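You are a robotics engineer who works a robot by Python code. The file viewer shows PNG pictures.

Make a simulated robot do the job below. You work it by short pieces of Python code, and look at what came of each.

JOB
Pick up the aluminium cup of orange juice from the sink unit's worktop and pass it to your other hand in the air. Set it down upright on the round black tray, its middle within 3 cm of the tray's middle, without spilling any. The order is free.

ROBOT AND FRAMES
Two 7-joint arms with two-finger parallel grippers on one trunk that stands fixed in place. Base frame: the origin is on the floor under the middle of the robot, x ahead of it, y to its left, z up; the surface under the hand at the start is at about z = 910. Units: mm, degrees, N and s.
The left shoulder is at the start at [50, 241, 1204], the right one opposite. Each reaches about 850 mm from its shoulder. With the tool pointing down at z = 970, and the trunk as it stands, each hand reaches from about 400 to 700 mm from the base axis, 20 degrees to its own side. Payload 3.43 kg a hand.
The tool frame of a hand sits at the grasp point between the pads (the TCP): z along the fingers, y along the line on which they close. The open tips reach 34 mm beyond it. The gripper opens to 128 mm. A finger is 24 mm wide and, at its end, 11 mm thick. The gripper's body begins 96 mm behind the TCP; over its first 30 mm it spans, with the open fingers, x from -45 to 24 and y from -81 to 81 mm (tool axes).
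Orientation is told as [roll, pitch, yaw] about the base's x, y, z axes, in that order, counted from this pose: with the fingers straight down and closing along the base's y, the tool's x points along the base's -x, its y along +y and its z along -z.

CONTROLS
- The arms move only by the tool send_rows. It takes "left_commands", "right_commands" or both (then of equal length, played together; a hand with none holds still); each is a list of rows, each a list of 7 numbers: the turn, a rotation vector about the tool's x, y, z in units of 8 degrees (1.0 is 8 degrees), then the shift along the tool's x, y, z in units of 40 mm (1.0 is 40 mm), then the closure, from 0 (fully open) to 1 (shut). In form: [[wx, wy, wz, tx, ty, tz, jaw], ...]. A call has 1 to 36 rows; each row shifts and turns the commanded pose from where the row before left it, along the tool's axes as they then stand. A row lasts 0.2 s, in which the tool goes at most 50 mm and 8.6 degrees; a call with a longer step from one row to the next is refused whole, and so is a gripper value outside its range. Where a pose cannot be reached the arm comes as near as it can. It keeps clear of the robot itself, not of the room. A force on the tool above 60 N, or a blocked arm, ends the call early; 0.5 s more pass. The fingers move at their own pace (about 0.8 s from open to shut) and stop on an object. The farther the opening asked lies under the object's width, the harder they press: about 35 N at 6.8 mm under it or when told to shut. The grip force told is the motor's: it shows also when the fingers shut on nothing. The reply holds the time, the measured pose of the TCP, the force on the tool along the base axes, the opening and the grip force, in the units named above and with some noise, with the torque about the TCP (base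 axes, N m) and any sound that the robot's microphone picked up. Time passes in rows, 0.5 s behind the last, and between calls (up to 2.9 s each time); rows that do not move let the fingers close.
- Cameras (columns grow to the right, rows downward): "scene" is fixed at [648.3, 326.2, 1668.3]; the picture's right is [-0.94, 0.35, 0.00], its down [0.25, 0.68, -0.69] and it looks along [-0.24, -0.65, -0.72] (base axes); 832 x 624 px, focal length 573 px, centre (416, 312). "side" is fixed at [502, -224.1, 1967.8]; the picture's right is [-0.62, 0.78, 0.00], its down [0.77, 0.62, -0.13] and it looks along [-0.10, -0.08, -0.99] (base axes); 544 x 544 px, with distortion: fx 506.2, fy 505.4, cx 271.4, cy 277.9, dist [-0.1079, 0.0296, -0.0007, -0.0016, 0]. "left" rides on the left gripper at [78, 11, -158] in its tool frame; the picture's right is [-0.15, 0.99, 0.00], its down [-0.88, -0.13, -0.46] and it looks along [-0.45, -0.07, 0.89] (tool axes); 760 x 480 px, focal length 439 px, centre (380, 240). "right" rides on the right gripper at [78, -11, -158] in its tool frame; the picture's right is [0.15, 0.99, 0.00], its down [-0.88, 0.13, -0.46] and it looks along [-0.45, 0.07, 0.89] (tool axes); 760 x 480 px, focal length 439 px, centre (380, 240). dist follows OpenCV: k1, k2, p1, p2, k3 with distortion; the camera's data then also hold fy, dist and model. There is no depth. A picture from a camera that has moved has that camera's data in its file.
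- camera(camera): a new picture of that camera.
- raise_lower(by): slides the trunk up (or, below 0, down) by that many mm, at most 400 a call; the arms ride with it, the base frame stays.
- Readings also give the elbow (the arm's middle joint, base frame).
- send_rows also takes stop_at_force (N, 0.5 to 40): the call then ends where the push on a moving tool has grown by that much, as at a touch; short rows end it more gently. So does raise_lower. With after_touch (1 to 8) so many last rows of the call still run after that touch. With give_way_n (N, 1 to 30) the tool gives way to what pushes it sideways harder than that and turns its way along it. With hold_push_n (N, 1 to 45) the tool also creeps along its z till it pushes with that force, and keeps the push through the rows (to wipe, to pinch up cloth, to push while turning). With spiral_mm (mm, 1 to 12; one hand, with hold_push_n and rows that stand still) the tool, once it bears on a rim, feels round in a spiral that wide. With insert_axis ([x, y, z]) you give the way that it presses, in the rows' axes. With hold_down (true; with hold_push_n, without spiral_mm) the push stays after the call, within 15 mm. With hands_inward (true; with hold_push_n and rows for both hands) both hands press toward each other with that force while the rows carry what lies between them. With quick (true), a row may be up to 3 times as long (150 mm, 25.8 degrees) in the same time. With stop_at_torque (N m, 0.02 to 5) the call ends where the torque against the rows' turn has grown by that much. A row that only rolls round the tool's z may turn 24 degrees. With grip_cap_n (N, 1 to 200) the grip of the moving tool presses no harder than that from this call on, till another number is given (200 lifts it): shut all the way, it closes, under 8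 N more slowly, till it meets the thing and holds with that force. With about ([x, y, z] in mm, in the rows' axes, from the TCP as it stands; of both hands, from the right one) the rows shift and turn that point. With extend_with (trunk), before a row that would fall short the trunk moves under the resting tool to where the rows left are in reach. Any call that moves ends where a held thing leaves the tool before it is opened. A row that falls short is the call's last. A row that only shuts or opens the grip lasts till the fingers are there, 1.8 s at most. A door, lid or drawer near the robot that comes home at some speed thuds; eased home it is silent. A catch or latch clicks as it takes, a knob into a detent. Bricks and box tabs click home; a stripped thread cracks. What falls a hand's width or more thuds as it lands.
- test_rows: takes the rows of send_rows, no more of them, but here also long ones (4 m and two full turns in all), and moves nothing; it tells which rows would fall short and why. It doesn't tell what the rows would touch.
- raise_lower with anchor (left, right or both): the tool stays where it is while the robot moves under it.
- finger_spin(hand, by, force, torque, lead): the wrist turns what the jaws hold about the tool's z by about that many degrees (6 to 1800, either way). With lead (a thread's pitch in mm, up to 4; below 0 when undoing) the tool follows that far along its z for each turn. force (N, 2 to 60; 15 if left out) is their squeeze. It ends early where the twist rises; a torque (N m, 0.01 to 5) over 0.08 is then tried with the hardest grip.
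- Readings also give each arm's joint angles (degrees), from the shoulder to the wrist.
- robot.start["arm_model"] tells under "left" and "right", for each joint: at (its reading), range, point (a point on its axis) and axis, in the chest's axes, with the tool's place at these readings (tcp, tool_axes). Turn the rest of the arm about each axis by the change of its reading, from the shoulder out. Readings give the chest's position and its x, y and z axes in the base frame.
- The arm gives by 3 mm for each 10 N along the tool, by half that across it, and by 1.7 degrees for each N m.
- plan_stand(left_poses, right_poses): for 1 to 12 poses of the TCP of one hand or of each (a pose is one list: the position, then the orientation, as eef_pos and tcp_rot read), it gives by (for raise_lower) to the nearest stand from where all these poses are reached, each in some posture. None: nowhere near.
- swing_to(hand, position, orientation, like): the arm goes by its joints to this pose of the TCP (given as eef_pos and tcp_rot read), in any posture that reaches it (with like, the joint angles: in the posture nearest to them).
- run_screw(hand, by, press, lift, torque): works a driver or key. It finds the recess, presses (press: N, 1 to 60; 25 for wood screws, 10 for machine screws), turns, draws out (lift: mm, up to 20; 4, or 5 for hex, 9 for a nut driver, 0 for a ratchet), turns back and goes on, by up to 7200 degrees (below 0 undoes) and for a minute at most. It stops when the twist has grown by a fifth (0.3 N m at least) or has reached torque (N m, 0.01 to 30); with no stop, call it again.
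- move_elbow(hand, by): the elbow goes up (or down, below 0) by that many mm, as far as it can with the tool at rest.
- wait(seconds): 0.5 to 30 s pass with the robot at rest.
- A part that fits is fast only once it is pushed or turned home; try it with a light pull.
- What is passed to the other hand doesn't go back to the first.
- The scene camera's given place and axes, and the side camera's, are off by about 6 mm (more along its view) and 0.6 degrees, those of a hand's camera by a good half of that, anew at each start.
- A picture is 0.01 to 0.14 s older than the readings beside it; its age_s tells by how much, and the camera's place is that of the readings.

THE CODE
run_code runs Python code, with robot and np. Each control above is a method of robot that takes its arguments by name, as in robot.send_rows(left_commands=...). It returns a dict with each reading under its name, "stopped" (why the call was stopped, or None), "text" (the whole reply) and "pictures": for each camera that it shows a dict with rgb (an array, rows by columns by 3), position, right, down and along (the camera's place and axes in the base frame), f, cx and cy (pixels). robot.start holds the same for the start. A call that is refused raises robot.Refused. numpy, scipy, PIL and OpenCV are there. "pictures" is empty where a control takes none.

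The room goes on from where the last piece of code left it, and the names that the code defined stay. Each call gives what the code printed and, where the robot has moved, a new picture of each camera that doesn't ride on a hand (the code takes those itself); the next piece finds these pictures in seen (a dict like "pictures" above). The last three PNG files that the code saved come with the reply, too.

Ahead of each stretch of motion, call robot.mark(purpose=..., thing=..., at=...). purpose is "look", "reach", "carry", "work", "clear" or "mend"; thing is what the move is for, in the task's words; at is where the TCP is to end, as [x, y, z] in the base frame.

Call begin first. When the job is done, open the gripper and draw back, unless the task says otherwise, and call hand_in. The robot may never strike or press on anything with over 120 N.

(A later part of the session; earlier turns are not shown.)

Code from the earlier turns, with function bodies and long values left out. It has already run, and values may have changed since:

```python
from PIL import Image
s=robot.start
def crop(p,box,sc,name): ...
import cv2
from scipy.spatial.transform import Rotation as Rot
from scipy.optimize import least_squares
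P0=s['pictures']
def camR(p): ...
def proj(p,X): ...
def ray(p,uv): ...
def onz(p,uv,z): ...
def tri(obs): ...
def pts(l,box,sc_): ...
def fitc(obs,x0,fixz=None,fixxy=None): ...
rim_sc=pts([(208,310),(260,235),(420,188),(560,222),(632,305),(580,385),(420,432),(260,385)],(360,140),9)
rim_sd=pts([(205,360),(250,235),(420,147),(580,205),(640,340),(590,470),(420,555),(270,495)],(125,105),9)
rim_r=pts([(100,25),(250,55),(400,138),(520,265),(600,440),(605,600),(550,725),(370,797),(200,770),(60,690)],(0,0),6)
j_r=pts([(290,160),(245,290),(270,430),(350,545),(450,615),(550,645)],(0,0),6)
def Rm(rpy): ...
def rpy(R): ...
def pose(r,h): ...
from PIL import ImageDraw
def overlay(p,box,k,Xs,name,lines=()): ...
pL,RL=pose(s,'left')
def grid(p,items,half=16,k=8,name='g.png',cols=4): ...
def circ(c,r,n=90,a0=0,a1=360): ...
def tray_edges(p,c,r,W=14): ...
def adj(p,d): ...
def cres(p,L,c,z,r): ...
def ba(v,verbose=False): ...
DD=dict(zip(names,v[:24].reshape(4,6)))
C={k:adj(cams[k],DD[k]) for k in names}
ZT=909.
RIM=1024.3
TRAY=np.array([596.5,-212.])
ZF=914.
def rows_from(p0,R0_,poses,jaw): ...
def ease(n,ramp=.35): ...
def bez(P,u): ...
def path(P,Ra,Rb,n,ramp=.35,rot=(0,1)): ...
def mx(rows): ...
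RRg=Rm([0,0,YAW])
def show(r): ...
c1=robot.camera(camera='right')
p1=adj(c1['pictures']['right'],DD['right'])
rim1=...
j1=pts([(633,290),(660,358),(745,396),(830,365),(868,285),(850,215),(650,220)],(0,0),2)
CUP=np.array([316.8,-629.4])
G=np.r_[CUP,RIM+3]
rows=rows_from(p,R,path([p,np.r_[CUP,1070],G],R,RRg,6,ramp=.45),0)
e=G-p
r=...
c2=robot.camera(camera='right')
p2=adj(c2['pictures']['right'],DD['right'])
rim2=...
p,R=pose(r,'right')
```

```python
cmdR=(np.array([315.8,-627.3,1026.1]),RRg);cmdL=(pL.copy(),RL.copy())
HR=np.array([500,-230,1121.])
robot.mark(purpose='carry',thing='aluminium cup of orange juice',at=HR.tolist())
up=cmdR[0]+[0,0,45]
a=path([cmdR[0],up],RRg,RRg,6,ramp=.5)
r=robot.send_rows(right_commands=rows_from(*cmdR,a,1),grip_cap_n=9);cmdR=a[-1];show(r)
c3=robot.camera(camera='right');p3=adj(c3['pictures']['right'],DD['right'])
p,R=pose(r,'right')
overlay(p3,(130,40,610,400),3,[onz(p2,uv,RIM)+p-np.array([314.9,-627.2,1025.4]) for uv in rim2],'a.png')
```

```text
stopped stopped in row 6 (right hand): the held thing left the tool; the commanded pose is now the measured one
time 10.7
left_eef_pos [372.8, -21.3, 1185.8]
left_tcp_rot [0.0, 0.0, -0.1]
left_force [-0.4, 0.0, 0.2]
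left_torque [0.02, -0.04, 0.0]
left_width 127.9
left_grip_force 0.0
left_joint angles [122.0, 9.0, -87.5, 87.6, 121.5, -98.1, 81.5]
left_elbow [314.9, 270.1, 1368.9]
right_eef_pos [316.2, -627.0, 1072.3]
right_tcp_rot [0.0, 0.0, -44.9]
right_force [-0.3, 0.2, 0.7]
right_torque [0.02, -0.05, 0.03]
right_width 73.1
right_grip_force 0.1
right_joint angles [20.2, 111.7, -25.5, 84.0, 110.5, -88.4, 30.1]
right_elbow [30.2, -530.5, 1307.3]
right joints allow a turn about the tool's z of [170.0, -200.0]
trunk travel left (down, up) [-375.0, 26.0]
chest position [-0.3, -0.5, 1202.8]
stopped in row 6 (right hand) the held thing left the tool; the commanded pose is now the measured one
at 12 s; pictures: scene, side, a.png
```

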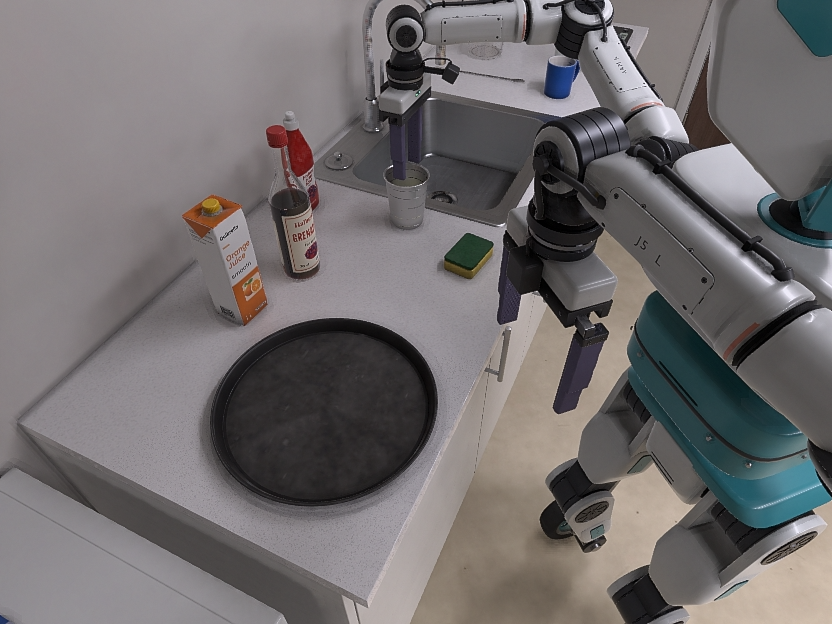

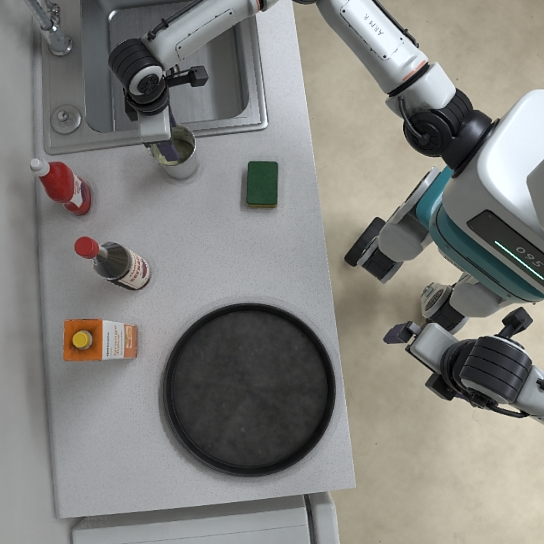

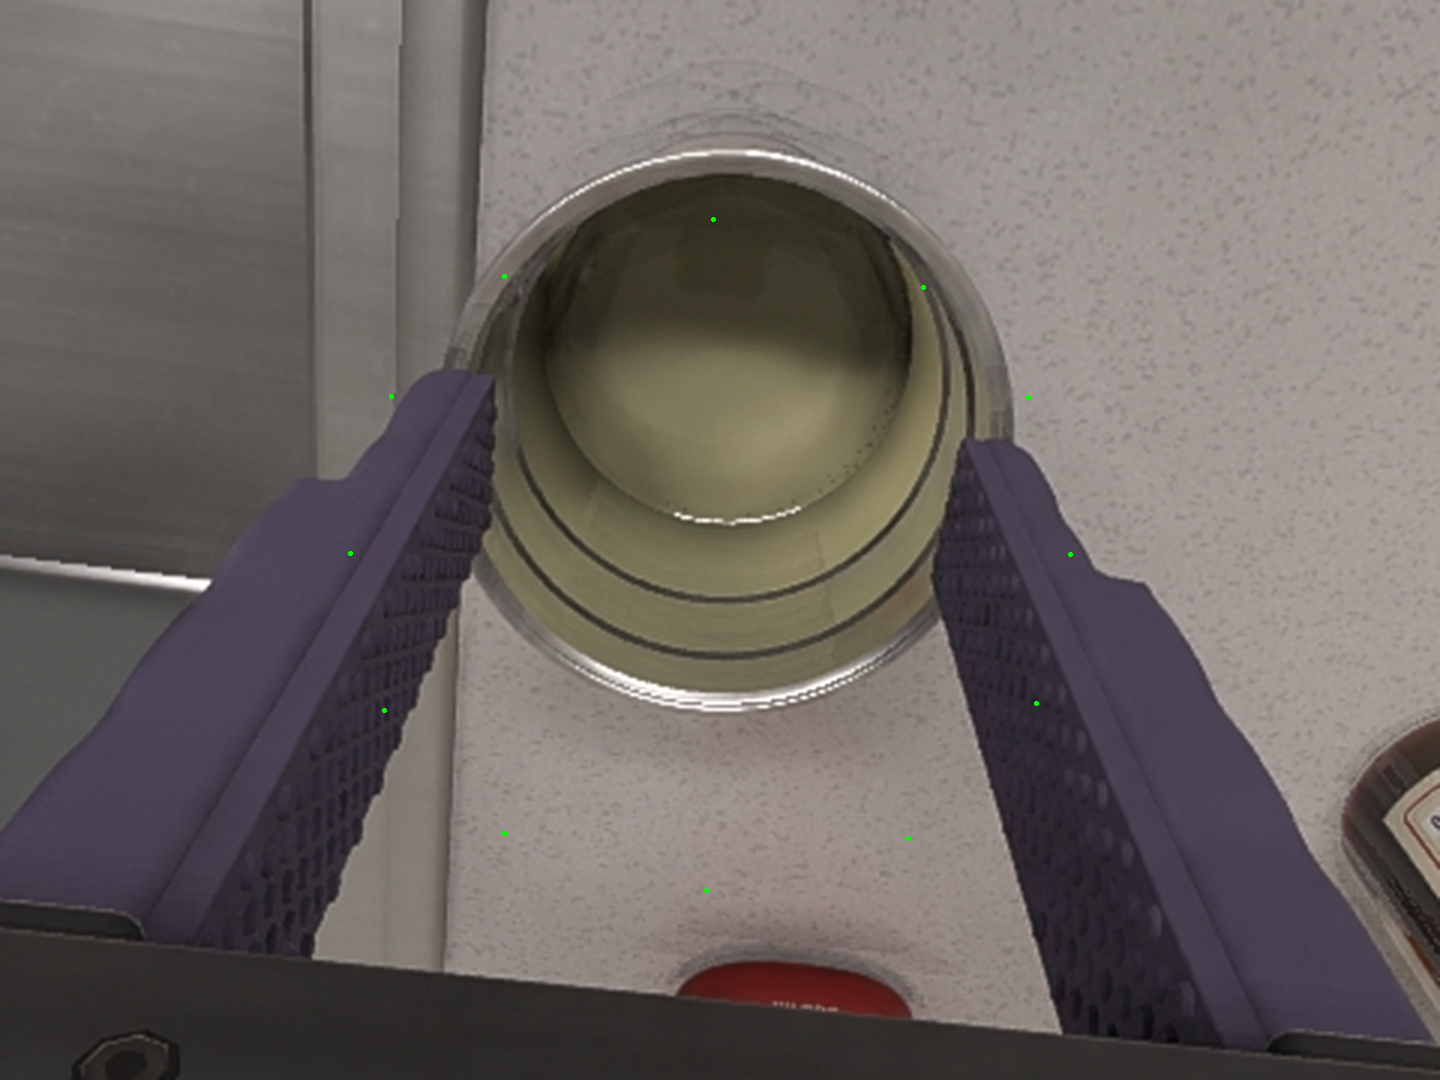

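```python
print(r['text'])
c3b=robot.camera(camera='right');p3b=adj(c3b['pictures']['right'],DD['right'])
print(p3['age_s'],p3b['age_s'],np.abs(p3['rgb'].astype(int)-p3b['rgb']).mean())
overlay(p3b,(260,70,490,300),5,circ([*CUP,RIM],47.5,72),'a.png')
overlay(adj(seen['scene'],DD['scene']),(365,135,455,240),9,circ([*CUP,RIM],47.5,24),'b.png')
overlay(adj(seen['side'],DD['side']),(125,105,225,205),9,circ([*CUP,RIM],47.5,24),'c.png')
```

```text
time: 10.7
left_eef_pos: [372.8, -21.3, 1185.8]
left_tcp_rot: [0.0, 0.0, -0.1]
left_force: [-0.4, 0.0, 0.2]
left_torque: [0.02, -0.04, 0.0]
left_width: 127.9
left_grip_force: 0.0
left_joint angles: [122.0, 9.0, -87.5, 87.6, 121.5, -98.1, 81.5]
left_elbow: [314.9, 270.1, 1368.9]
right_eef_pos: [316.2, -627.0, 1072.3]
right_tcp_rot: [0.0, 0.0, -44.9]
right_force: [-0.3, 0.2, 0.7]
right_torque: [0.02, -0.05, 0.03]
right_width: 73.1
right_grip_force: 0.1
right_joint angles: [20.2, 111.7, -25.5, 84.0, 110.5, -88.4, 30.1]
right_elbow: [30.2, -530.5, 1307.3]
right joints allow a turn about the tool's z of: [170.0, -200.0]
trunk travel left (down, up): [-375.0, 26.0]
chest position: [-0.3, -0.5, 1202.8]
chest axes: [[1.0, 0.0, 0.0], [0.0, 1.0, 0.0], [0.0, 0.0, 1.0]]
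stopped in row 6 (right hand): the held thing left the tool; the commanded pose is now the measured one
0.031 0.047 10.066614583333333
at 14 s; pictures: a.png, b.png, c.png
```

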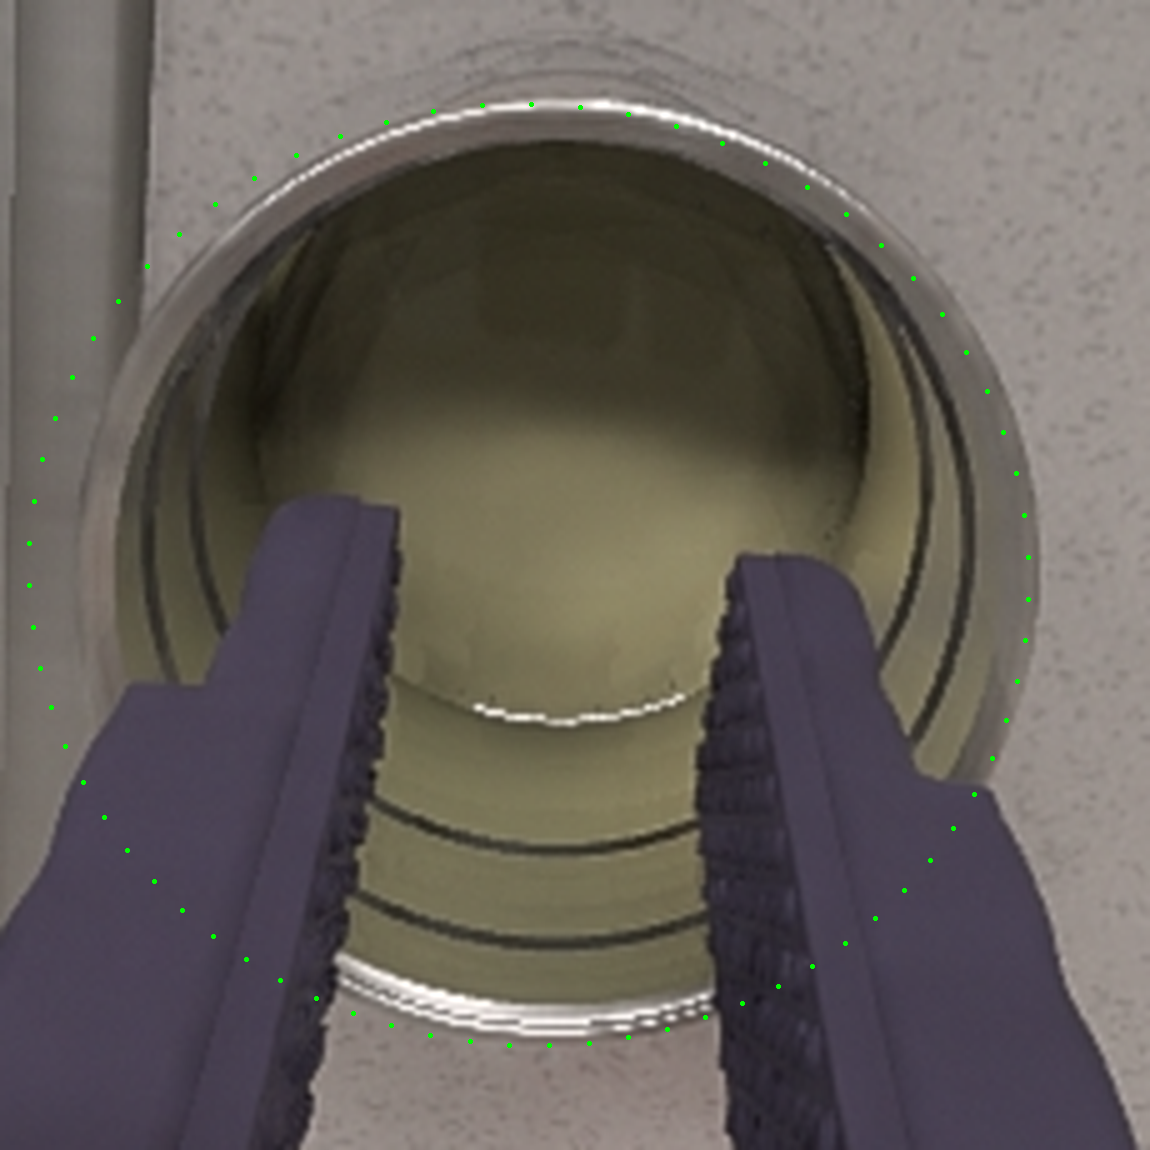

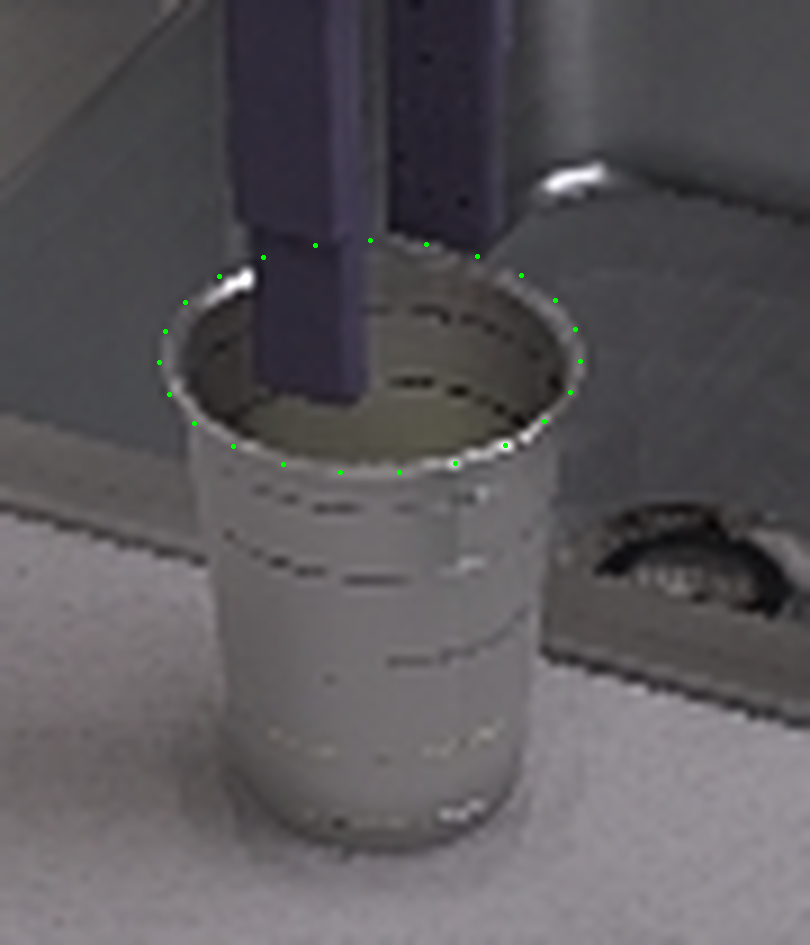

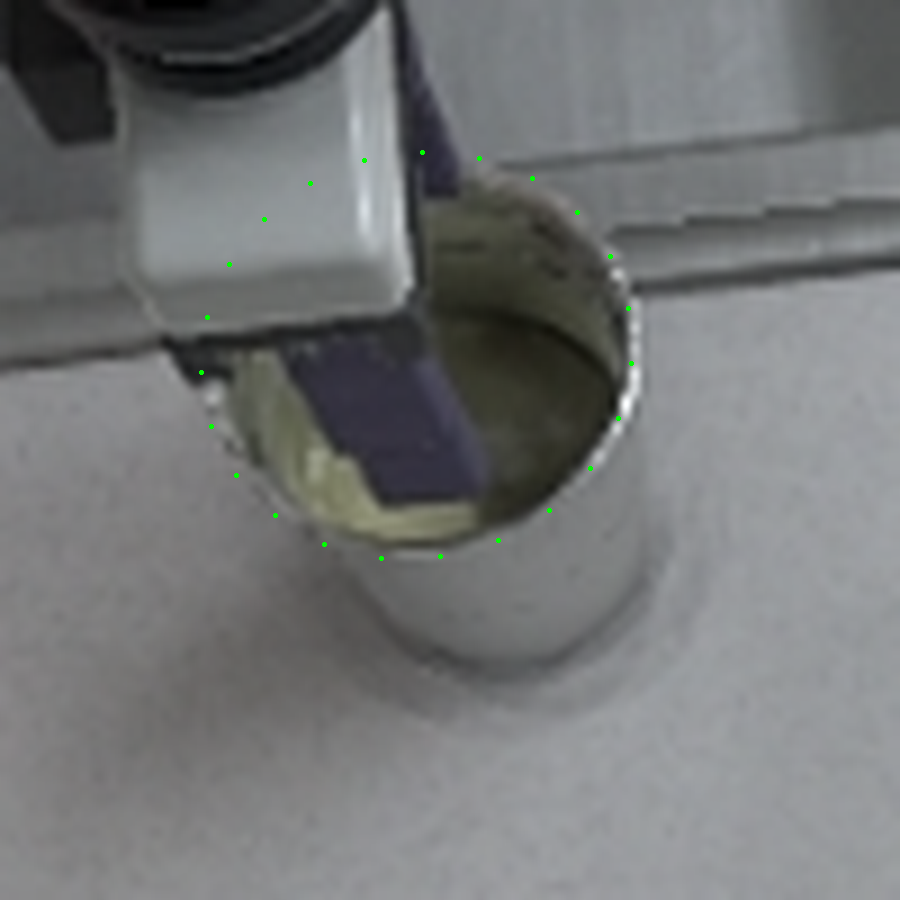

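```python
def rect(p,z,c,half=56,k=5,yaw=-45):
    # top view of plane z in axes (u = closing axis, v = approach)
    u=np.array([np.cos(np.radians(yaw+90)),np.sin(np.radians(yaw+90))]);w=np.array([np.cos(np.radians(yaw)),np.sin(np.radians(yaw))])
    g=(np.arange(2*half*k)+.5)/k-half;U,V=np.meshgrid(g,g)
    X=np.c_[c[0]+U.ravel()*u[0]+V.ravel()*w[0],c[1]+U.ravel()*u[1]+V.ravel()*w[1],np.full(U.size,z)]
    uv=proj(p,X).astype(np.float32).reshape(*U.shape,2)
    return cv2.remap(p['rgb'],uv[...,0],uv[...,1],cv2.INTER_CUBIC)
def withc(a,rs,half=56,k=5,off=(0,0)):
    im=Image.fromarray(np.clip((a/255.)**.7*255,0,255).astype(np.uint8));d=ImageDraw.Draw(im)
    for rr in rs:
        for t in np.radians(np.arange(0,360,10)):
            x=(half+off[0]+rr*np.cos(t))*k;y=(half+off[1]+rr*np.sin(t))*k;d.ellipse([x-1,y-1,x+1,y+1],fill=(255,0,0))
    return im
im=Image.new('RGB',(560*3,560*2))
for i,(p,off) in enumerate([(p1,(0,0)),(p2,(0,0)),(p3,(2.7,-.5))]):
    im.paste(withc(rect(p,RIM,CUP),[47.5],off=off),(560*i,0))
    im.paste(withc(rect(p,965.5,CUP),[37.6],off=off),(560*i,560))
im.save('a.png')
a=Image.fromarray(P0['scene']['rgb']).crop((375,150,440,240)).resize((650,900),Image.BICUBIC)
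cs=robot.camera(camera='scene')['pictures']['scene']
b=Image.fromarray(cs['rgb']).crop((375,150,440,240)).resize((650,900),Image.BICUBIC)
im=Image.new('RGB',(1300,900));im.paste(a,(0,0));im.paste(b,(650,0));im.save('b.png')
```

```text
at 15 s; pictures: a.png, b.png
```

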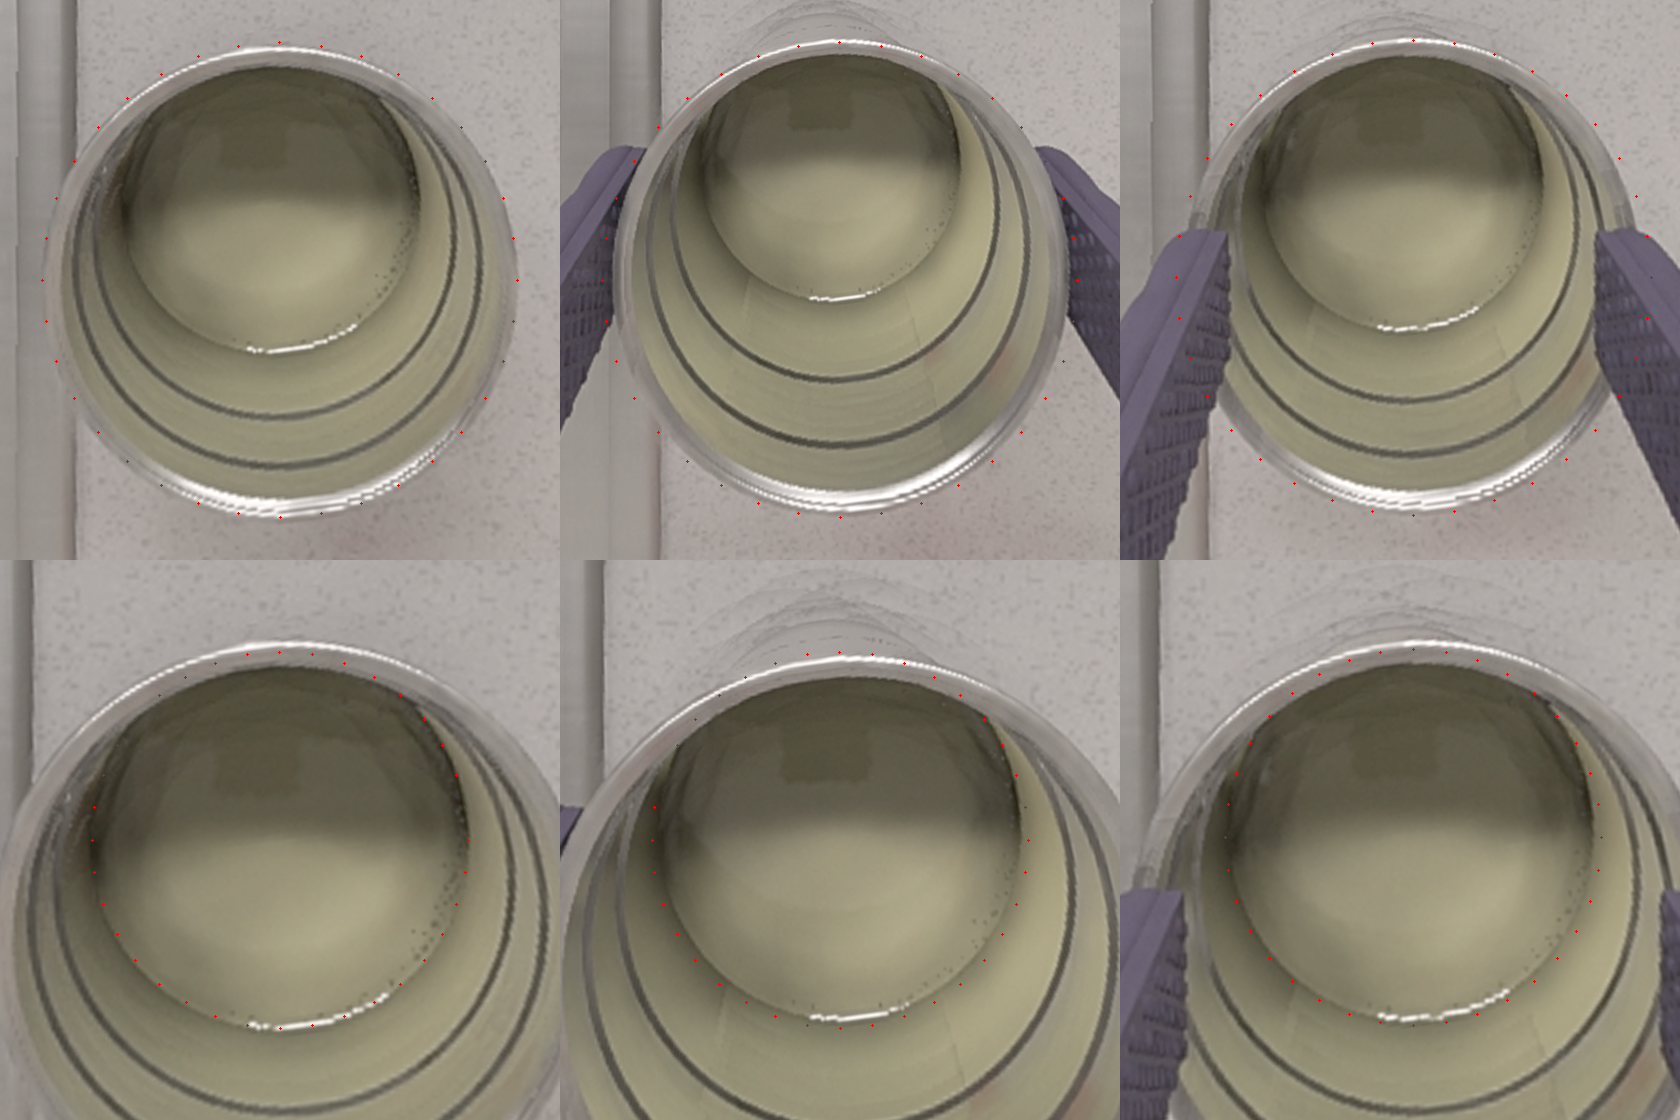

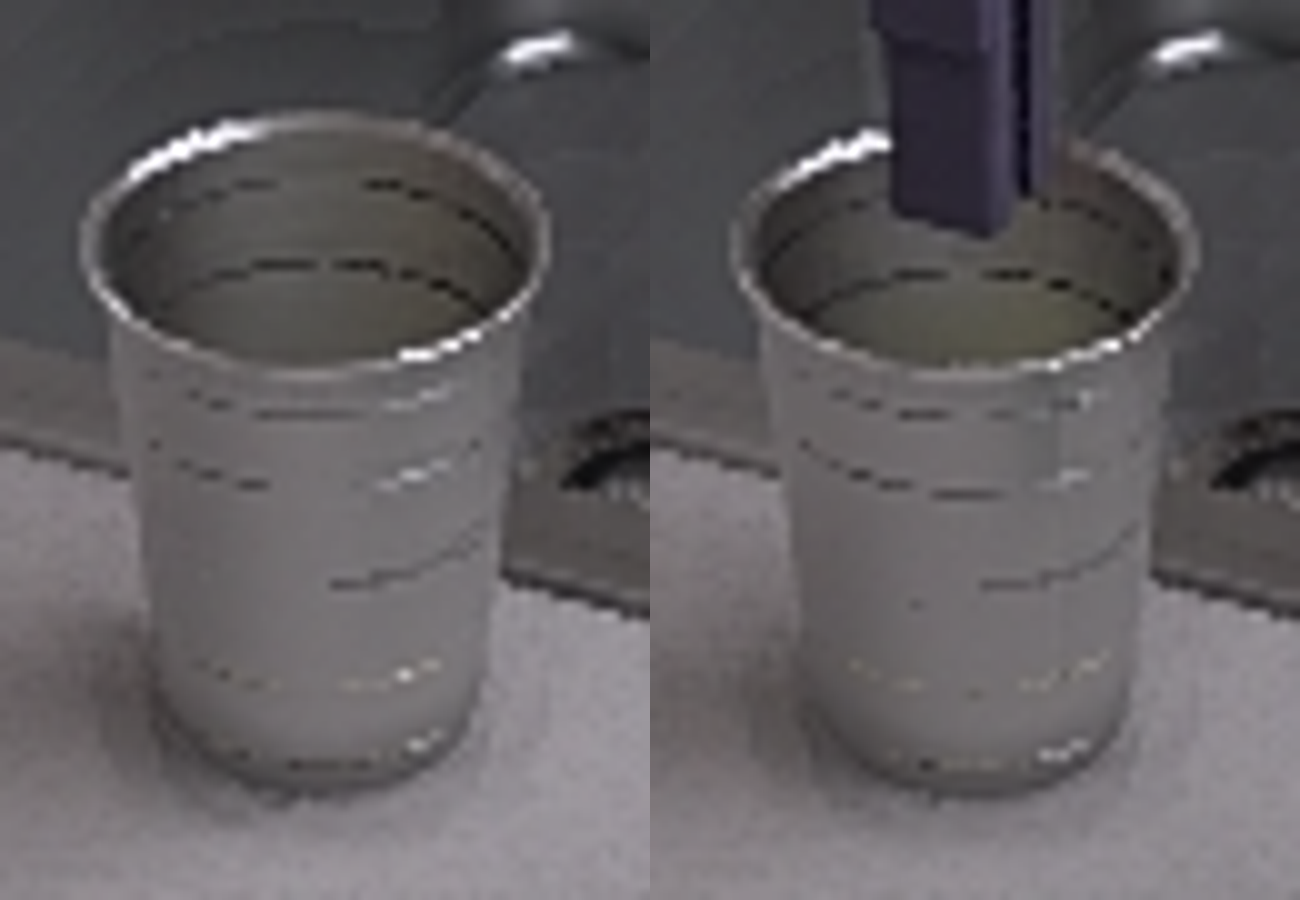

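```python
r=robot.wait(seconds=0.5);show(r)
c4=robot.camera(camera='right');p4=adj(c4['pictures']['right'],DD['right'])
withc(rect(p4,RIM,CUP,k=8),[47.5],k=8,off=(2.7,-.5)).save('a.png')
# gripper model: boxes in the tool frame (lo, hi)
def boxes(w,h):
    sg=1 if h=='left' else -1
    B=[]
    for s_ in(-1,1):
        for (x0,x1,t,z0,z1) in((-12.5,12.5,11,0,34),(-14,14,18,-96,0)):
            y=sorted([s_*w/2,s_*(w/2+t)]);B.append(((x0,y[0],z0),(x1,y[1],z1)))
    B.append(((-24,-81,-150),(24,81,-96)));B.append(((-47,-20,-155),(-24,20,-96)))
    B.append(((-48,-48,-290),(48,48,-150)));B.append(((45,sg*11-20,-190),(102,sg*11+20,-150)))
    return np.array(B,float)
def surf(B,st=4):
    out=[]
    for lo,hi in B:
        g=[np.linspace(lo[i],hi[i],max(2,int((hi[i]-lo[i])/st)+1)) for i in range(3)]
        X=np.stack(np.meshgrid(*g,indexing='ij'),-1).reshape(-1,3)
        out.append(X[((X==lo)|(X==hi)).sum(1)>=2])
    return np.vstack(out)
def dbox(X,B):
    d=np.maximum(B[None,:,0]-X[:,None],X[:,None]-B[None,:,1])
    return (np.linalg.norm(np.maximum(d,0),axis=2)+np.minimum(d.max(2),0)).min()
def gap(A,wa,Bp,wb):
    Ba,Bb=boxes(wa,'right'),boxes(wb,'left')
    Xa=surf(Ba)@A[1].T+A[0];Xb=surf(Bb)@Bp[1].T+Bp[0]
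    return min(dbox((Xa-Bp[0])@Bp[1],Bb),dbox((Xb-A[0])@A[1],Ba))
def side(base,zax,b,yaw,back=0):
    R=Rm([0,-(90-b),yaw]);return (np.array(base,float)+[0,0,zax]-back*R[:,2],R)
O=np.zeros(3)
for th in(110,120,130,140):
  for (zA,bA,zB_,bB,bk) in((84,22,40,30,10),(82,22,40,28,12),(80,20,38,30,14),(84,25,40,30,10)):
    A=side(O,zA,bA,th/2,bk);Bq=lambda d:side(O,zB_,bB,-th/2,bk+d)
    g1=min(gap(A,86,Bq(d),110) for d in(0,15,30,50,80));g2=min(gap(A,86,Bq(0),w) for w in(76,90,100))
    g3=min(gap(side(O,zA,bA,th/2,bk+d),w,Bq(0),76) for d,w in((0,100),(0,112),(20,112),(50,112)))
    print(th,(zA,bA,zB_,bB,bk),round(g1,1),round(g2,1),round(g3,1))
```

```text
stopped None
time 15.6
left_eef_pos [372.8, -21.3, 1185.8]
left_tcp_rot [0.0, 0.0, -0.1]
left_force [-0.5, 0.2, 0.3]
left_mean force [-0.05, 0.25, 0.08]
left_torque [-0.04, -0.03, 0.0]
left_width 127.9
left_grip_force 0.0
left_joint angles [122.0, 9.0, -87.5, 87.6, 121.5, -98.2, 81.5]
left_elbow [314.9, 270.1, 1368.9]
right_eef_pos [316.2, -626.9, 1072.4]
right_tcp_rot [0.0, 0.0, -44.9]
right_force [-0.6, 0.3, 0.0]
right_mean force [-0.18, -0.04, -0.02]
right_torque [0.04, -0.04, -0.02]
right_width 0.0
right_grip_force 17.5
right_joint angles [20.2, 111.7, -25.5, 84.0, 110.5, -88.4, 30.1]
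right_elbow [30.2, -530.5, 1307.3]
trunk travel left (down, up) [-375.0, 26.0]
chest position [-0.3, -0.5, 1202.8]
110 (84, 22, 40, 30, 10) 1.2 -4.3 -7.9
110 (82, 22, 40, 28, 12) 1.5 -4.9 -8.3
110 (80, 20, 38, 30, 14) -0.6 -6.8 -8.8
110 (84, 25, 40, 30, 10) 2.5 -4.1 -8.2
120 (84, 22, 40, 30, 10) 1.3 -5.1 -8.7
120 (82, 22, 40, 28, 12) 1.4 -5.4 -7.8
120 (80, 20, 38, 30, 14) -0.6 -6.8 -8.4
120 (84, 25, 40, 30, 10) 2.3 -5.5 -8.9
130 (84, 22, 40, 30, 10) 1.1 -2.6 -8.8
130 (82, 22, 40, 28, 12) 1.1 -2.8 -8.1
130 (80, 20, 38, 30, 14) -0.3 -3.8 -8.8
130 (84, 25, 40, 30, 10) 1.7 -1.8 -8.7
140 (84, 22, 40, 30, 10) 2.1 -3.8 -8.4
140 (82, 22, 40, 28, 12) 3.1 -4.1 -8.3
140 (80, 20, 38, 30, 14) 2.4 -4.3 -8.9
140 (84, 25, 40, 30, 10) 2.9 -3.8 -8.0
at 16 s; pictures: scene, side, a.png
```

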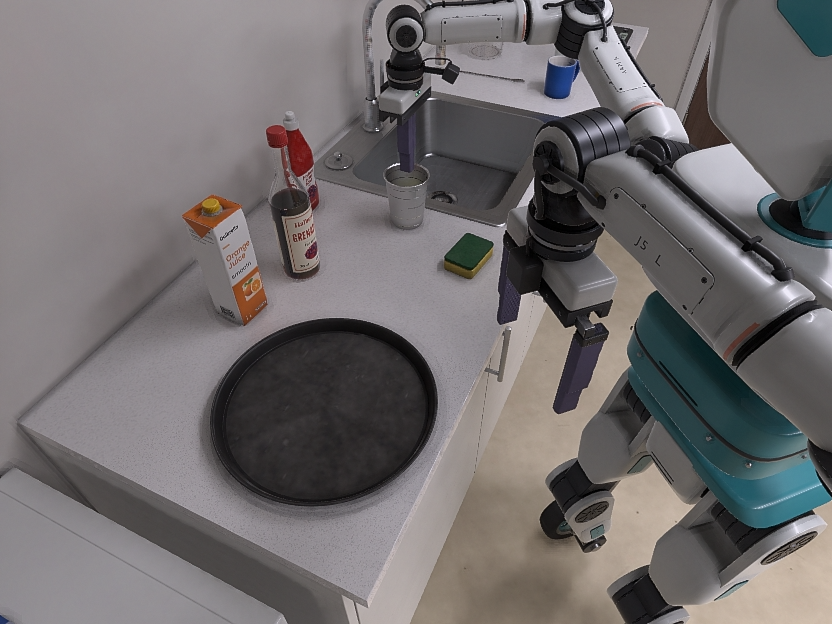

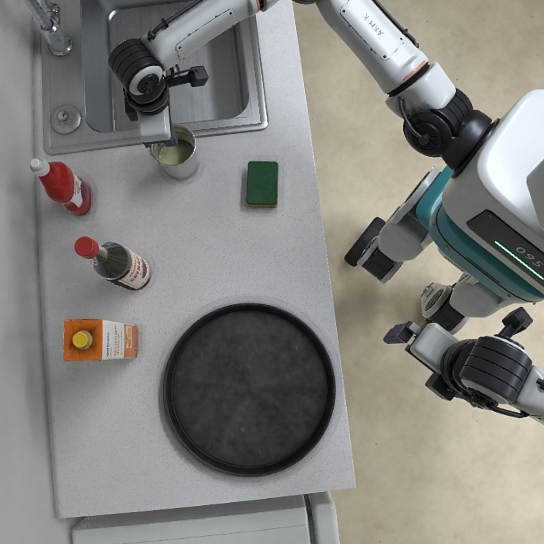

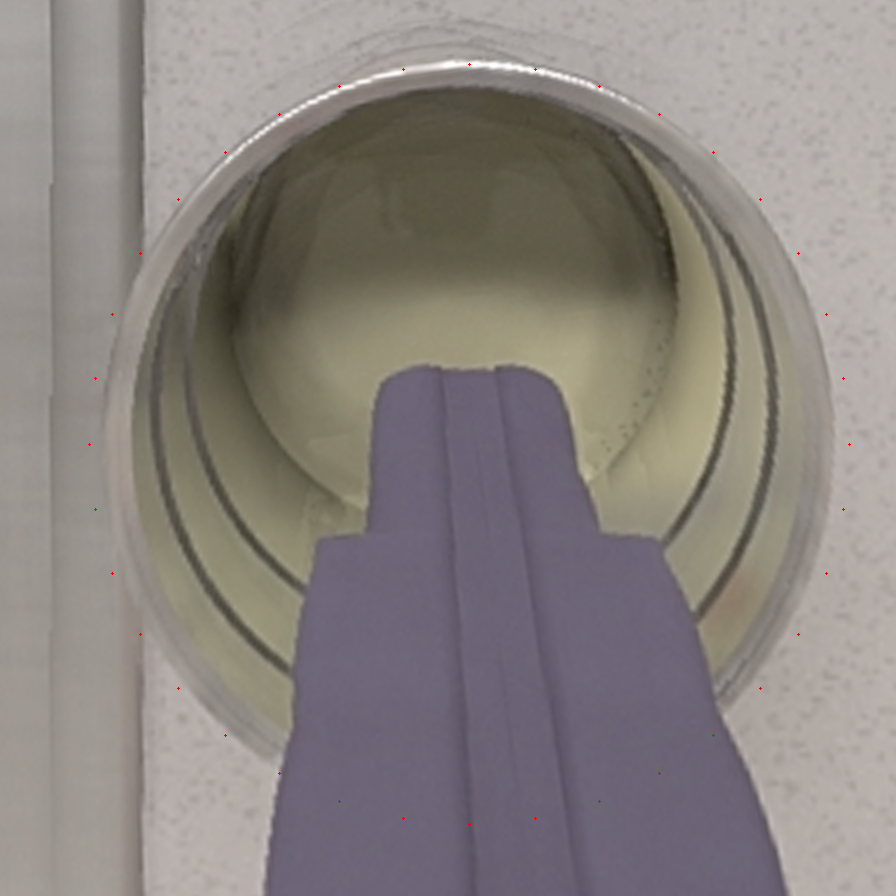

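```python
def side(base,zax,b,yaw,back=0,top=False):
    R=Rm([0,-(90-b),yaw])
    if top: R=R@np.diag([-1.,-1,1])
    return (np.array(base,float)+[0,0,zax]-back*R[:,2],R)
from functools import lru_cache
@lru_cache(None)
def BS(w,h):
    B=boxes(w,h);return B,surf(B,6)
def gap(A,wa,Bp,wb):
    (Ba,Sa),(Bb,Sb)=BS(wa,'right'),BS(wb,'left')
    Xa=Sa@A[1].T+A[0];Xb=Sb@Bp[1].T+Bp[0]
    return min(dbox((Xa-Bp[0])@Bp[1],Bb),dbox((Xb-A[0])@A[1],Ba))
for th in(105,120,135,150):
  for (zA,bA,zB_,bB,bk,top) in((84,25,42,15,10,1),(84,25,42,10,10,1),(80,30,42,12,12,1),(78,25,40,12,12,1),(84,30,34,30,12,0),(82,35,34,30,12,0)):
    A=side(O,zA,bA,th/2,bk);Bq=lambda d:side(O,zB_,bB,-th/2,bk+d,top)
    g1=min(gap(A,86,Bq(d),104) for d in(0,15,30,50,80));g2=min(gap(A,86,Bq(0),w) for w in(76,90))
    g3=min(gap(side(O,zA,bA,th/2,bk+d),w,Bq(0),76) for d,w in((0,96),(0,106),(20,106),(50,106)))
    print(th,(zA,bA,zB_,bB,bk,top),round(g1,1),round(g2,1),round(g3,1))
```

```text
105 (84, 25, 42, 15, 10, 1) 13.9 7.4 4.0
105 (84, 25, 42, 10, 10, 1) 18.5 12.1 9.3
105 (80, 30, 42, 12, 12, 1) 15.5 7.9 4.8
105 (78, 25, 40, 12, 12, 1) 13.2 6.7 4.1
105 (84, 30, 34, 30, 12, 0) 7.9 0.4 -2.7
105 (82, 35, 34, 30, 12, 0) 8.7 0.2 -2.7
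120 (84, 25, 42, 15, 10, 1) 10.3 6.7 2.6
120 (84, 25, 42, 10, 10, 1) 14.0 10.9 6.7
120 (80, 30, 42, 12, 12, 1) 10.3 6.2 2.0
120 (78, 25, 40, 12, 12, 1) 9.3 6.0 2.7
120 (84, 30, 34, 30, 12, 0) 5.7 1.9 -3.0
120 (82, 35, 34, 30, 12, 0) 5.4 1.3 -3.6
135 (84, 25, 42, 15, 10, 1) 10.0 2.4 -1.5
135 (84, 25, 42, 10, 10, 1) 12.5 5.4 0.0
135 (80, 30, 42, 12, 12, 1) 10.6 0.7 -2.4
135 (78, 25, 40, 12, 12, 1) 9.2 1.5 -1.8
135 (84, 30, 34, 30, 12, 0) 8.6 0.5 -6.5
135 (82, 35, 34, 30, 12, 0) 8.3 -1.4 -7.5
150 (84, 25, 42, 15, 10, 1) 8.0 -0.9 -6.1
150 (84, 25, 42, 10, 10, 1) 9.8 -0.5 -1.8
150 (80, 30, 42, 12, 12, 1) 6.3 -2.4 -7.0
150 (78, 25, 40, 12, 12, 1) 6.7 -2.0 -6.3
150 (84, 30, 34, 30, 12, 0) 6.2 -3.8 -7.8
150 (82, 35, 34, 30, 12, 0) 5.1 -4.6 -7.8
at 16 s; pictures: none, as the robot has not moved
```

```python
CUP=np.array([318.4,-627.1]);BASE=np.r_[CUP,ZT]
zA,bA,zB,bB,bk=82,25,37,12,8
for th in(100,105,110,115):
    A=side(O,zA,bA,th/2,bk);Bq=lambda d:side(O,zB,bB,-th/2,bk+d,True)
    print(th,[round(x,1) for x in (min(gap(A,86,Bq(d),110) for d in(0,15,30,50,80)),min(gap(A,86,Bq(0),w) for w in(74,90)),min(gap(side(O,zA,bA,th/2,bk+d),w,Bq(0),74) for d,w in((0,96),(0,110),(20,110),(50,110))))])
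AM=s['arm_model']
def fk(h,q,chest=np.array([0,0,1203.])):
    m=AM[h];R=np.eye(3);t=np.zeros(3);P=[]
    for a,p,d in zip(m['axis'],m['point'],np.array(q)-m['at']):
        p=np.array(p,float);P.append(R@p+t+chest);Q=Rot.from_rotvec(np.radians(d)*np.array(a)/np.linalg.norm(a)).as_matrix()
        t=t+R@(p-Q@p);R=R@Q
    return R@np.array(m['tcp'])+t+chest,R@np.array(m['tool_axes']).T,P
def ik(h,q0,T):
    rg=np.array(AM[h]['range'])
    def f(q):
        p,R,_=fk(h,q);return np.r_[p-T[0],np.degrees(Rot.from_matrix(R@T[1].T).as_rotvec())*4,(q-q0)*.03]
    o=least_squares(f,np.clip(q0,rg[:,0]+.1,rg[:,1]-.1),bounds=(rg[:,0],rg[:,1]));return o.x,np.linalg.norm(o.fun[:6])
def follow(h,q,poses,every=4):
    q=np.array(q,float)
    for i,T in enumerate(poses):
        q,e=ik(h,q,T)
        if i%every==every-1 or i==len(poses)-1: print('  ',i,q.round(0),round(e,1),'elbow',fk(h,q)[2][3].round(0))
    return q
pRn,RRn=pose(r,'right')
for yp,yr,yl,H in((-15,38,-68,[470,-190,990.]),(-25,38,-68,[470,-190,990.]),(-20,45,-60,[480,-200,990.])):
    H=np.array(H);print(yp,yr,yl,H)
    G=side(BASE,zA,bA,yp,bk);Hr=side(H,zA,bA,yr,bk)
    a=path([pRn,G[0]+[0,0,80]-50*G[1][:,2]*[1,1,0],G[0]-60*G[1][:,2],G[0]],RRn,G[1],14)
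    b=path([G[0],G[0]+[0,0,110],Hr[0]+[-30,-200,0],Hr[0]],G[1],Hr[1],18)
    print('right:',robot.test_rows(right_commands=rows_from(pRn,RRn,a+b+[side(H,zA,bA,yr,bk+110)],0))['text'])
    q=follow('right',r['right_joint angles'],a,14);q=follow('right',q,b,9)
    pre=side(H,zB,bB,yl,bk+110,True)
    c=path([pL,pre[0]],RL,pre[1],26);print(mx(rows_from(pL,RL,c,0)))
    rest=[side(H,zB,bB,yl,bk,True),side(np.r_[TRAY,ZF+40],zB,bB,-55,bk,True),side(np.r_[TRAY,ZF],zB,bB,-55,bk,True),side(np.r_[TRAY,ZF],zB,bB,-55,bk+100,True)]
    print('left:',robot.test_rows(left_commands=rows_from(pL,RL,c+rest,0))['text'])
    q=follow('left',r['left_joint angles'],c,7);follow('left',q,rest,1)
```

```text
100 [np.float64(22.0), np.float64(14.0), np.float64(10.9)]
105 [np.float64(20.7), np.float64(12.3), np.float64(8.7)]
110 [np.float64(19.3), np.float64(10.6), np.float64(7.6)]
115 [np.float64(18.0), np.float64(10.6), np.float64(8.2)]
-15 38 -68 [ 470. -190.  990.]
right: every row is in reach
   13 [  80.  133. -109.  118.   69.    2.   14.] 0.0 elbow [-147. -479. 1231.]
   8 [ 51. 127. -74. 135.  62.   3.  32.] 0.0 elbow [ -78. -501. 1315.]
   17 [ 59.  85. -65. 137.  56. -27.  32.] 0.0 elbow [  94. -548. 1187.]
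(np.float64(7.6), np.float64(9.3), 26)
left: every row is in reach
   6 [116.  15. -88.  89. 124. -89.  91.] 0.0 elbow [ 322.  302. 1339.]
   13 [100.  34. -90. 106. 123. -50. 119.] 0.0 elbow [ 314.  399. 1250.]
   20 [ 108.   32. -127.  122.  128.   19.  142.] 0.0 elbow [ 311.  394. 1275.]
   25 [ 105.   30. -128.  123.  134.   29.  139.] 0.0 elbow [ 320.  382. 1264.]
   0 [  99.   11. -124.  103.  139.   28.  141.] 0.0 elbow [ 356.  283. 1241.]
   1 [  91.   -0. -123.   74.  143.   25.  144.] 0.0 elbow [ 360.  222. 1195.]
   2 [  84.   -1. -123.   70.  135.   25.  147.] 0.0 elbow [ 357.  217. 1160.]
   3 [  93.   13. -128.   97.  140.   36.  140.] 0.0 elbow [ 355.  298. 1205.]
-25 38 -68 [ 470. -190.  990.]
right: right hand would fall short: row 33 (row 33: joint 4 at its end (1 is at the shoulder); short by 13.0 mm and 0.0 degrees; the last pose is in reach with the trunk moved by -50.0 mm; with extend_with the robot looks for a place from which the rows are in reach)
   13 [  98.  138. -115.  125.   28.  -19.   50.] 0.0 elbow [-165. -462. 1164.]
   8 [ 65. 125. -82. 138.  44. -10.  49.] 0.0 elbow [ -96. -506. 1273.]
   17 [ 62.  85. -67. 137.  56. -26.  32.] 0.0 elbow [  94. -548. 1188.]
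(np.float64(7.6), np.float64(9.3), 26)
left: every row is in reach
   6 [116.  15. -88.  89. 124. -89.  91.] 0.0 elbow [ 322.  302. 1339.]
   13 [100.  34. -90. 106. 123. -50. 119.] 0.0 elbow [ 314.  399. 1250.]
   20 [ 108.   32. -127.  122.  128.   19.  142.] 0.0 elbow [ 311.  394. 1275.]
   25 [ 105.   30. -128.  123.  134.   29.  139.] 0.0 elbow [ 320.  382. 1264.]
   0 [  99.   11. -124.  103.  139.   28.  141.] 0.0 elbow [ 356.  283. 1241.]
   1 [  91.   -0. -123.   74.  143.   25.  144.] 0.0 elbow [ 360.  222. 1195.]
   2 [  84.   -1. -123.   70.  135.   25.  147.] 0.0 elbow [ 357.  217. 1160.]
   3 [  93.   13. -128.   97.  140.   36.  140.] 0.0 elbow [ 355.  298. 1205.]
-20 45 -60 [ 480. -200.  990.]
right: every row is in reach
   13 [  94.  137. -113.  121.   44.  -11.   35.] 0.0 elbow [-164. -465. 1181.]
   8 [ 47. 126. -72. 132.  50.   5.  45.] 0.0 elbow [ -68. -503. 1321.]
   17 [-22. 112.   6. 129.  47.   2.  48.] 0.0 elbow [ 114. -527. 1306.]
(np.float64(7.9), np.float64(9.7), 26)
left: every row is in reach
   6 [117.  15. -88.  90. 124. -87.  93.] 0.0 elbow [ 322.  303. 1340.]
   13 [102.  34. -93. 111. 117. -43. 128.] 0.0 elbow [ 311.  400. 1259.]
   20 [ 27.  17. -41. 126.  43. -55. 172.] 0.0 elbow [199. 317. 941.]
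   25 [ 17.   9. -38. 126.  34. -55. 172.] 0.0 elbow [154. 277. 912.]
   0 [ 24.  -4. -43. 104.  29. -46. 169.] 0.0 elbow [190. 204. 928.]
   1 [ 37.  -8. -41.  74.  39. -31. 160.] 0.0 elbow [246. 183. 969.]
   2 [ 36.  -7. -44.  70.  45. -25. 155.] 0.0 elbow [243. 188. 965.]
   3 [ 24.   5. -39.  97.  40. -36. 162.] 0.0 elbow [192. 255. 927.]
at 16 s; pictures: scene, side
```

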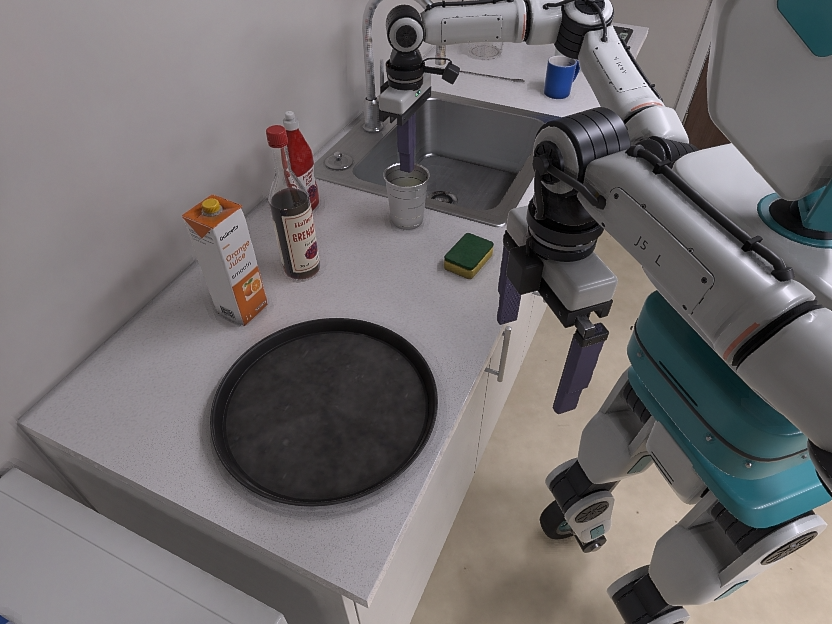

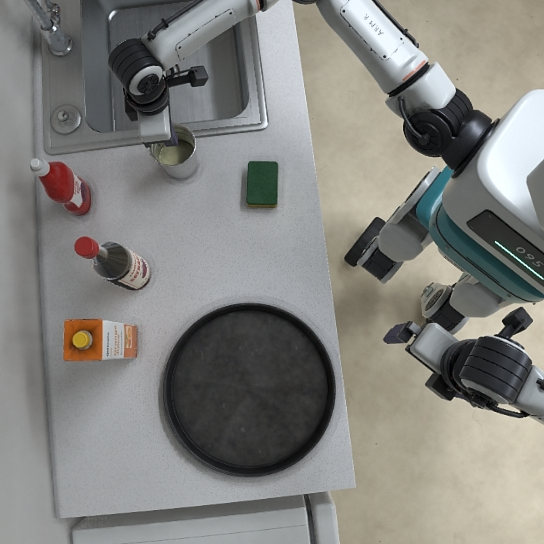

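```python
yp,yr,yl=-12,35,-68;H=np.array([520,-195,995.])
def dcup(X,base):
    Y=X-base;rr=np.hypot(Y[:,0],Y[:,1]);z=Y[:,2];Rz=np.where(z>110,47.5,32+13.5*np.clip(z,0,115)/115)
    return np.hypot(np.maximum(rr-Rz,0),np.maximum(np.maximum(z-115.5,-z),0)).min()
G=side(BASE,zA,bA,yp,bk);Hr=side(H,zA,bA,yr,bk)
hd=G[1][:,2]*[1,1,0];hd/=np.linalg.norm(hd)
a=path([pRn,pRn-55*hd+[0,0,12],G[0]-75*G[1][:,2],G[0]],RRn,G[1],16,ramp=.3,rot=(0,.85))
print(mx(rows_from(pRn,RRn,a,0)))
for i,T in enumerate(a):
    out=[]
    for w in(0,64,128):
        X=surf(boxes(w,'right'),4)@T[1].T+T[0];out.append(round(dcup(X,BASE)))
    print(i,T[0].round(0),rpy(T[1]).round(0),out,'low',X[:,2].min().round(0))
b=path([G[0],G[0]+[0,0,110],Hr[0]+[-60,-180,0],Hr[0]],G[1],Hr[1],18)
print(robot.test_rows(right_commands=rows_from(pRn,RRn,a+b+[side(H,zA,bA,yr,bk+110)],0))['text'])
q=follow('right',r['right_joint angles'],a,4);q=follow('right',q,b,3)
```

```text
(np.float64(7.6), np.float64(12.1), 16)
0 [ 316. -627. 1072.] [  0.  -0. -45.] [14, 14, 21] low 1038.0
1 [ 313. -626. 1073.] [  1.  -2. -44.] [14, 14, 20] low 1038.0
2 [ 307. -625. 1074.] [  1.  -5. -43.] [14, 13, 21] low 1037.0
3 [ 297. -623. 1074.] [  3. -11. -40.] [13, 12, 21] low 1035.0
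4 [ 286. -620. 1071.] [  4. -18. -37.] [10, 10, 20] low 1030.0
5 [ 276. -618. 1064.] [  5. -24. -35.] [3, 6, 17] low 1022.0
6 [ 270. -617. 1054.] [  6. -31. -32.] [0, 0, 13] low 1012.0
7 [ 268. -617. 1042.] [  6. -38. -29.] [0, 0, 10] low 1002.0
8 [ 271. -617. 1031.] [  6. -45. -26.] [0, 0, 11] low 993.0
9 [ 277. -618. 1020.] [  5. -52. -22.] [0, 0, 14] low 986.0
10 [ 286. -620. 1011.] [  3. -59. -18.] [0, 0, 18] low 981.0
11 [ 295. -622. 1004.] [  0. -65. -12.] [0, 0, 20] low 975.0
12 [ 303. -624.  999.] [  0. -65. -12.] [0, 0, 21] low 970.0
13 [ 309. -625.  996.] [  0. -65. -12.] [0, 0, 20] low 967.0
14 [ 311. -626.  995.] [  0. -65. -12.] [0, 0, 20] low 966.0
15 [ 311. -626.  994.] [  0. -65. -12.] [0, 0, 20] low 965.0
every row is in reach
   3 [ 37. 122. -45.  99. 112. -72.  26.] 0.0 elbow [ -29. -512. 1332.]
   7 [ 62. 138. -78. 121. 102. -35.  11.] 0.0 elbow [-140. -463. 1309.]
   11 [ 101.  143. -111.  117.  107.  -19.  -34.] 0.0 elbow [-180. -444. 1153.]
   15 [ 100.  139. -113.  115.  105.  -16.  -32.] 0.0 elbow [-166. -460. 1156.]
   2 [ 100.  139. -109.  116.  108.  -21.  -33.] 0.0 elbow [-167. -459. 1156.]
   5 [ 94. 134. -99. 124. 105. -24. -23.] 0.0 elbow [-152. -477. 1185.]
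   8 [ 90. 121. -95. 133.  86. -21.   0.] 0.0 elbow [ -93. -517. 1202.]
   11 [ 94. 101. -99. 134.  64. -24.  25.] 0.0 elbow [  12. -549. 1197.]
   14 [ 94.  82. -99. 130.  53. -25.  38.] 0.0 elbow [ 113. -545. 1204.]
   17 [ 93.  78. -99. 129.  52. -25.  39.] 0.0 elbow [ 134. -540. 1205.]
at 16 s; pictures: scene, side
```

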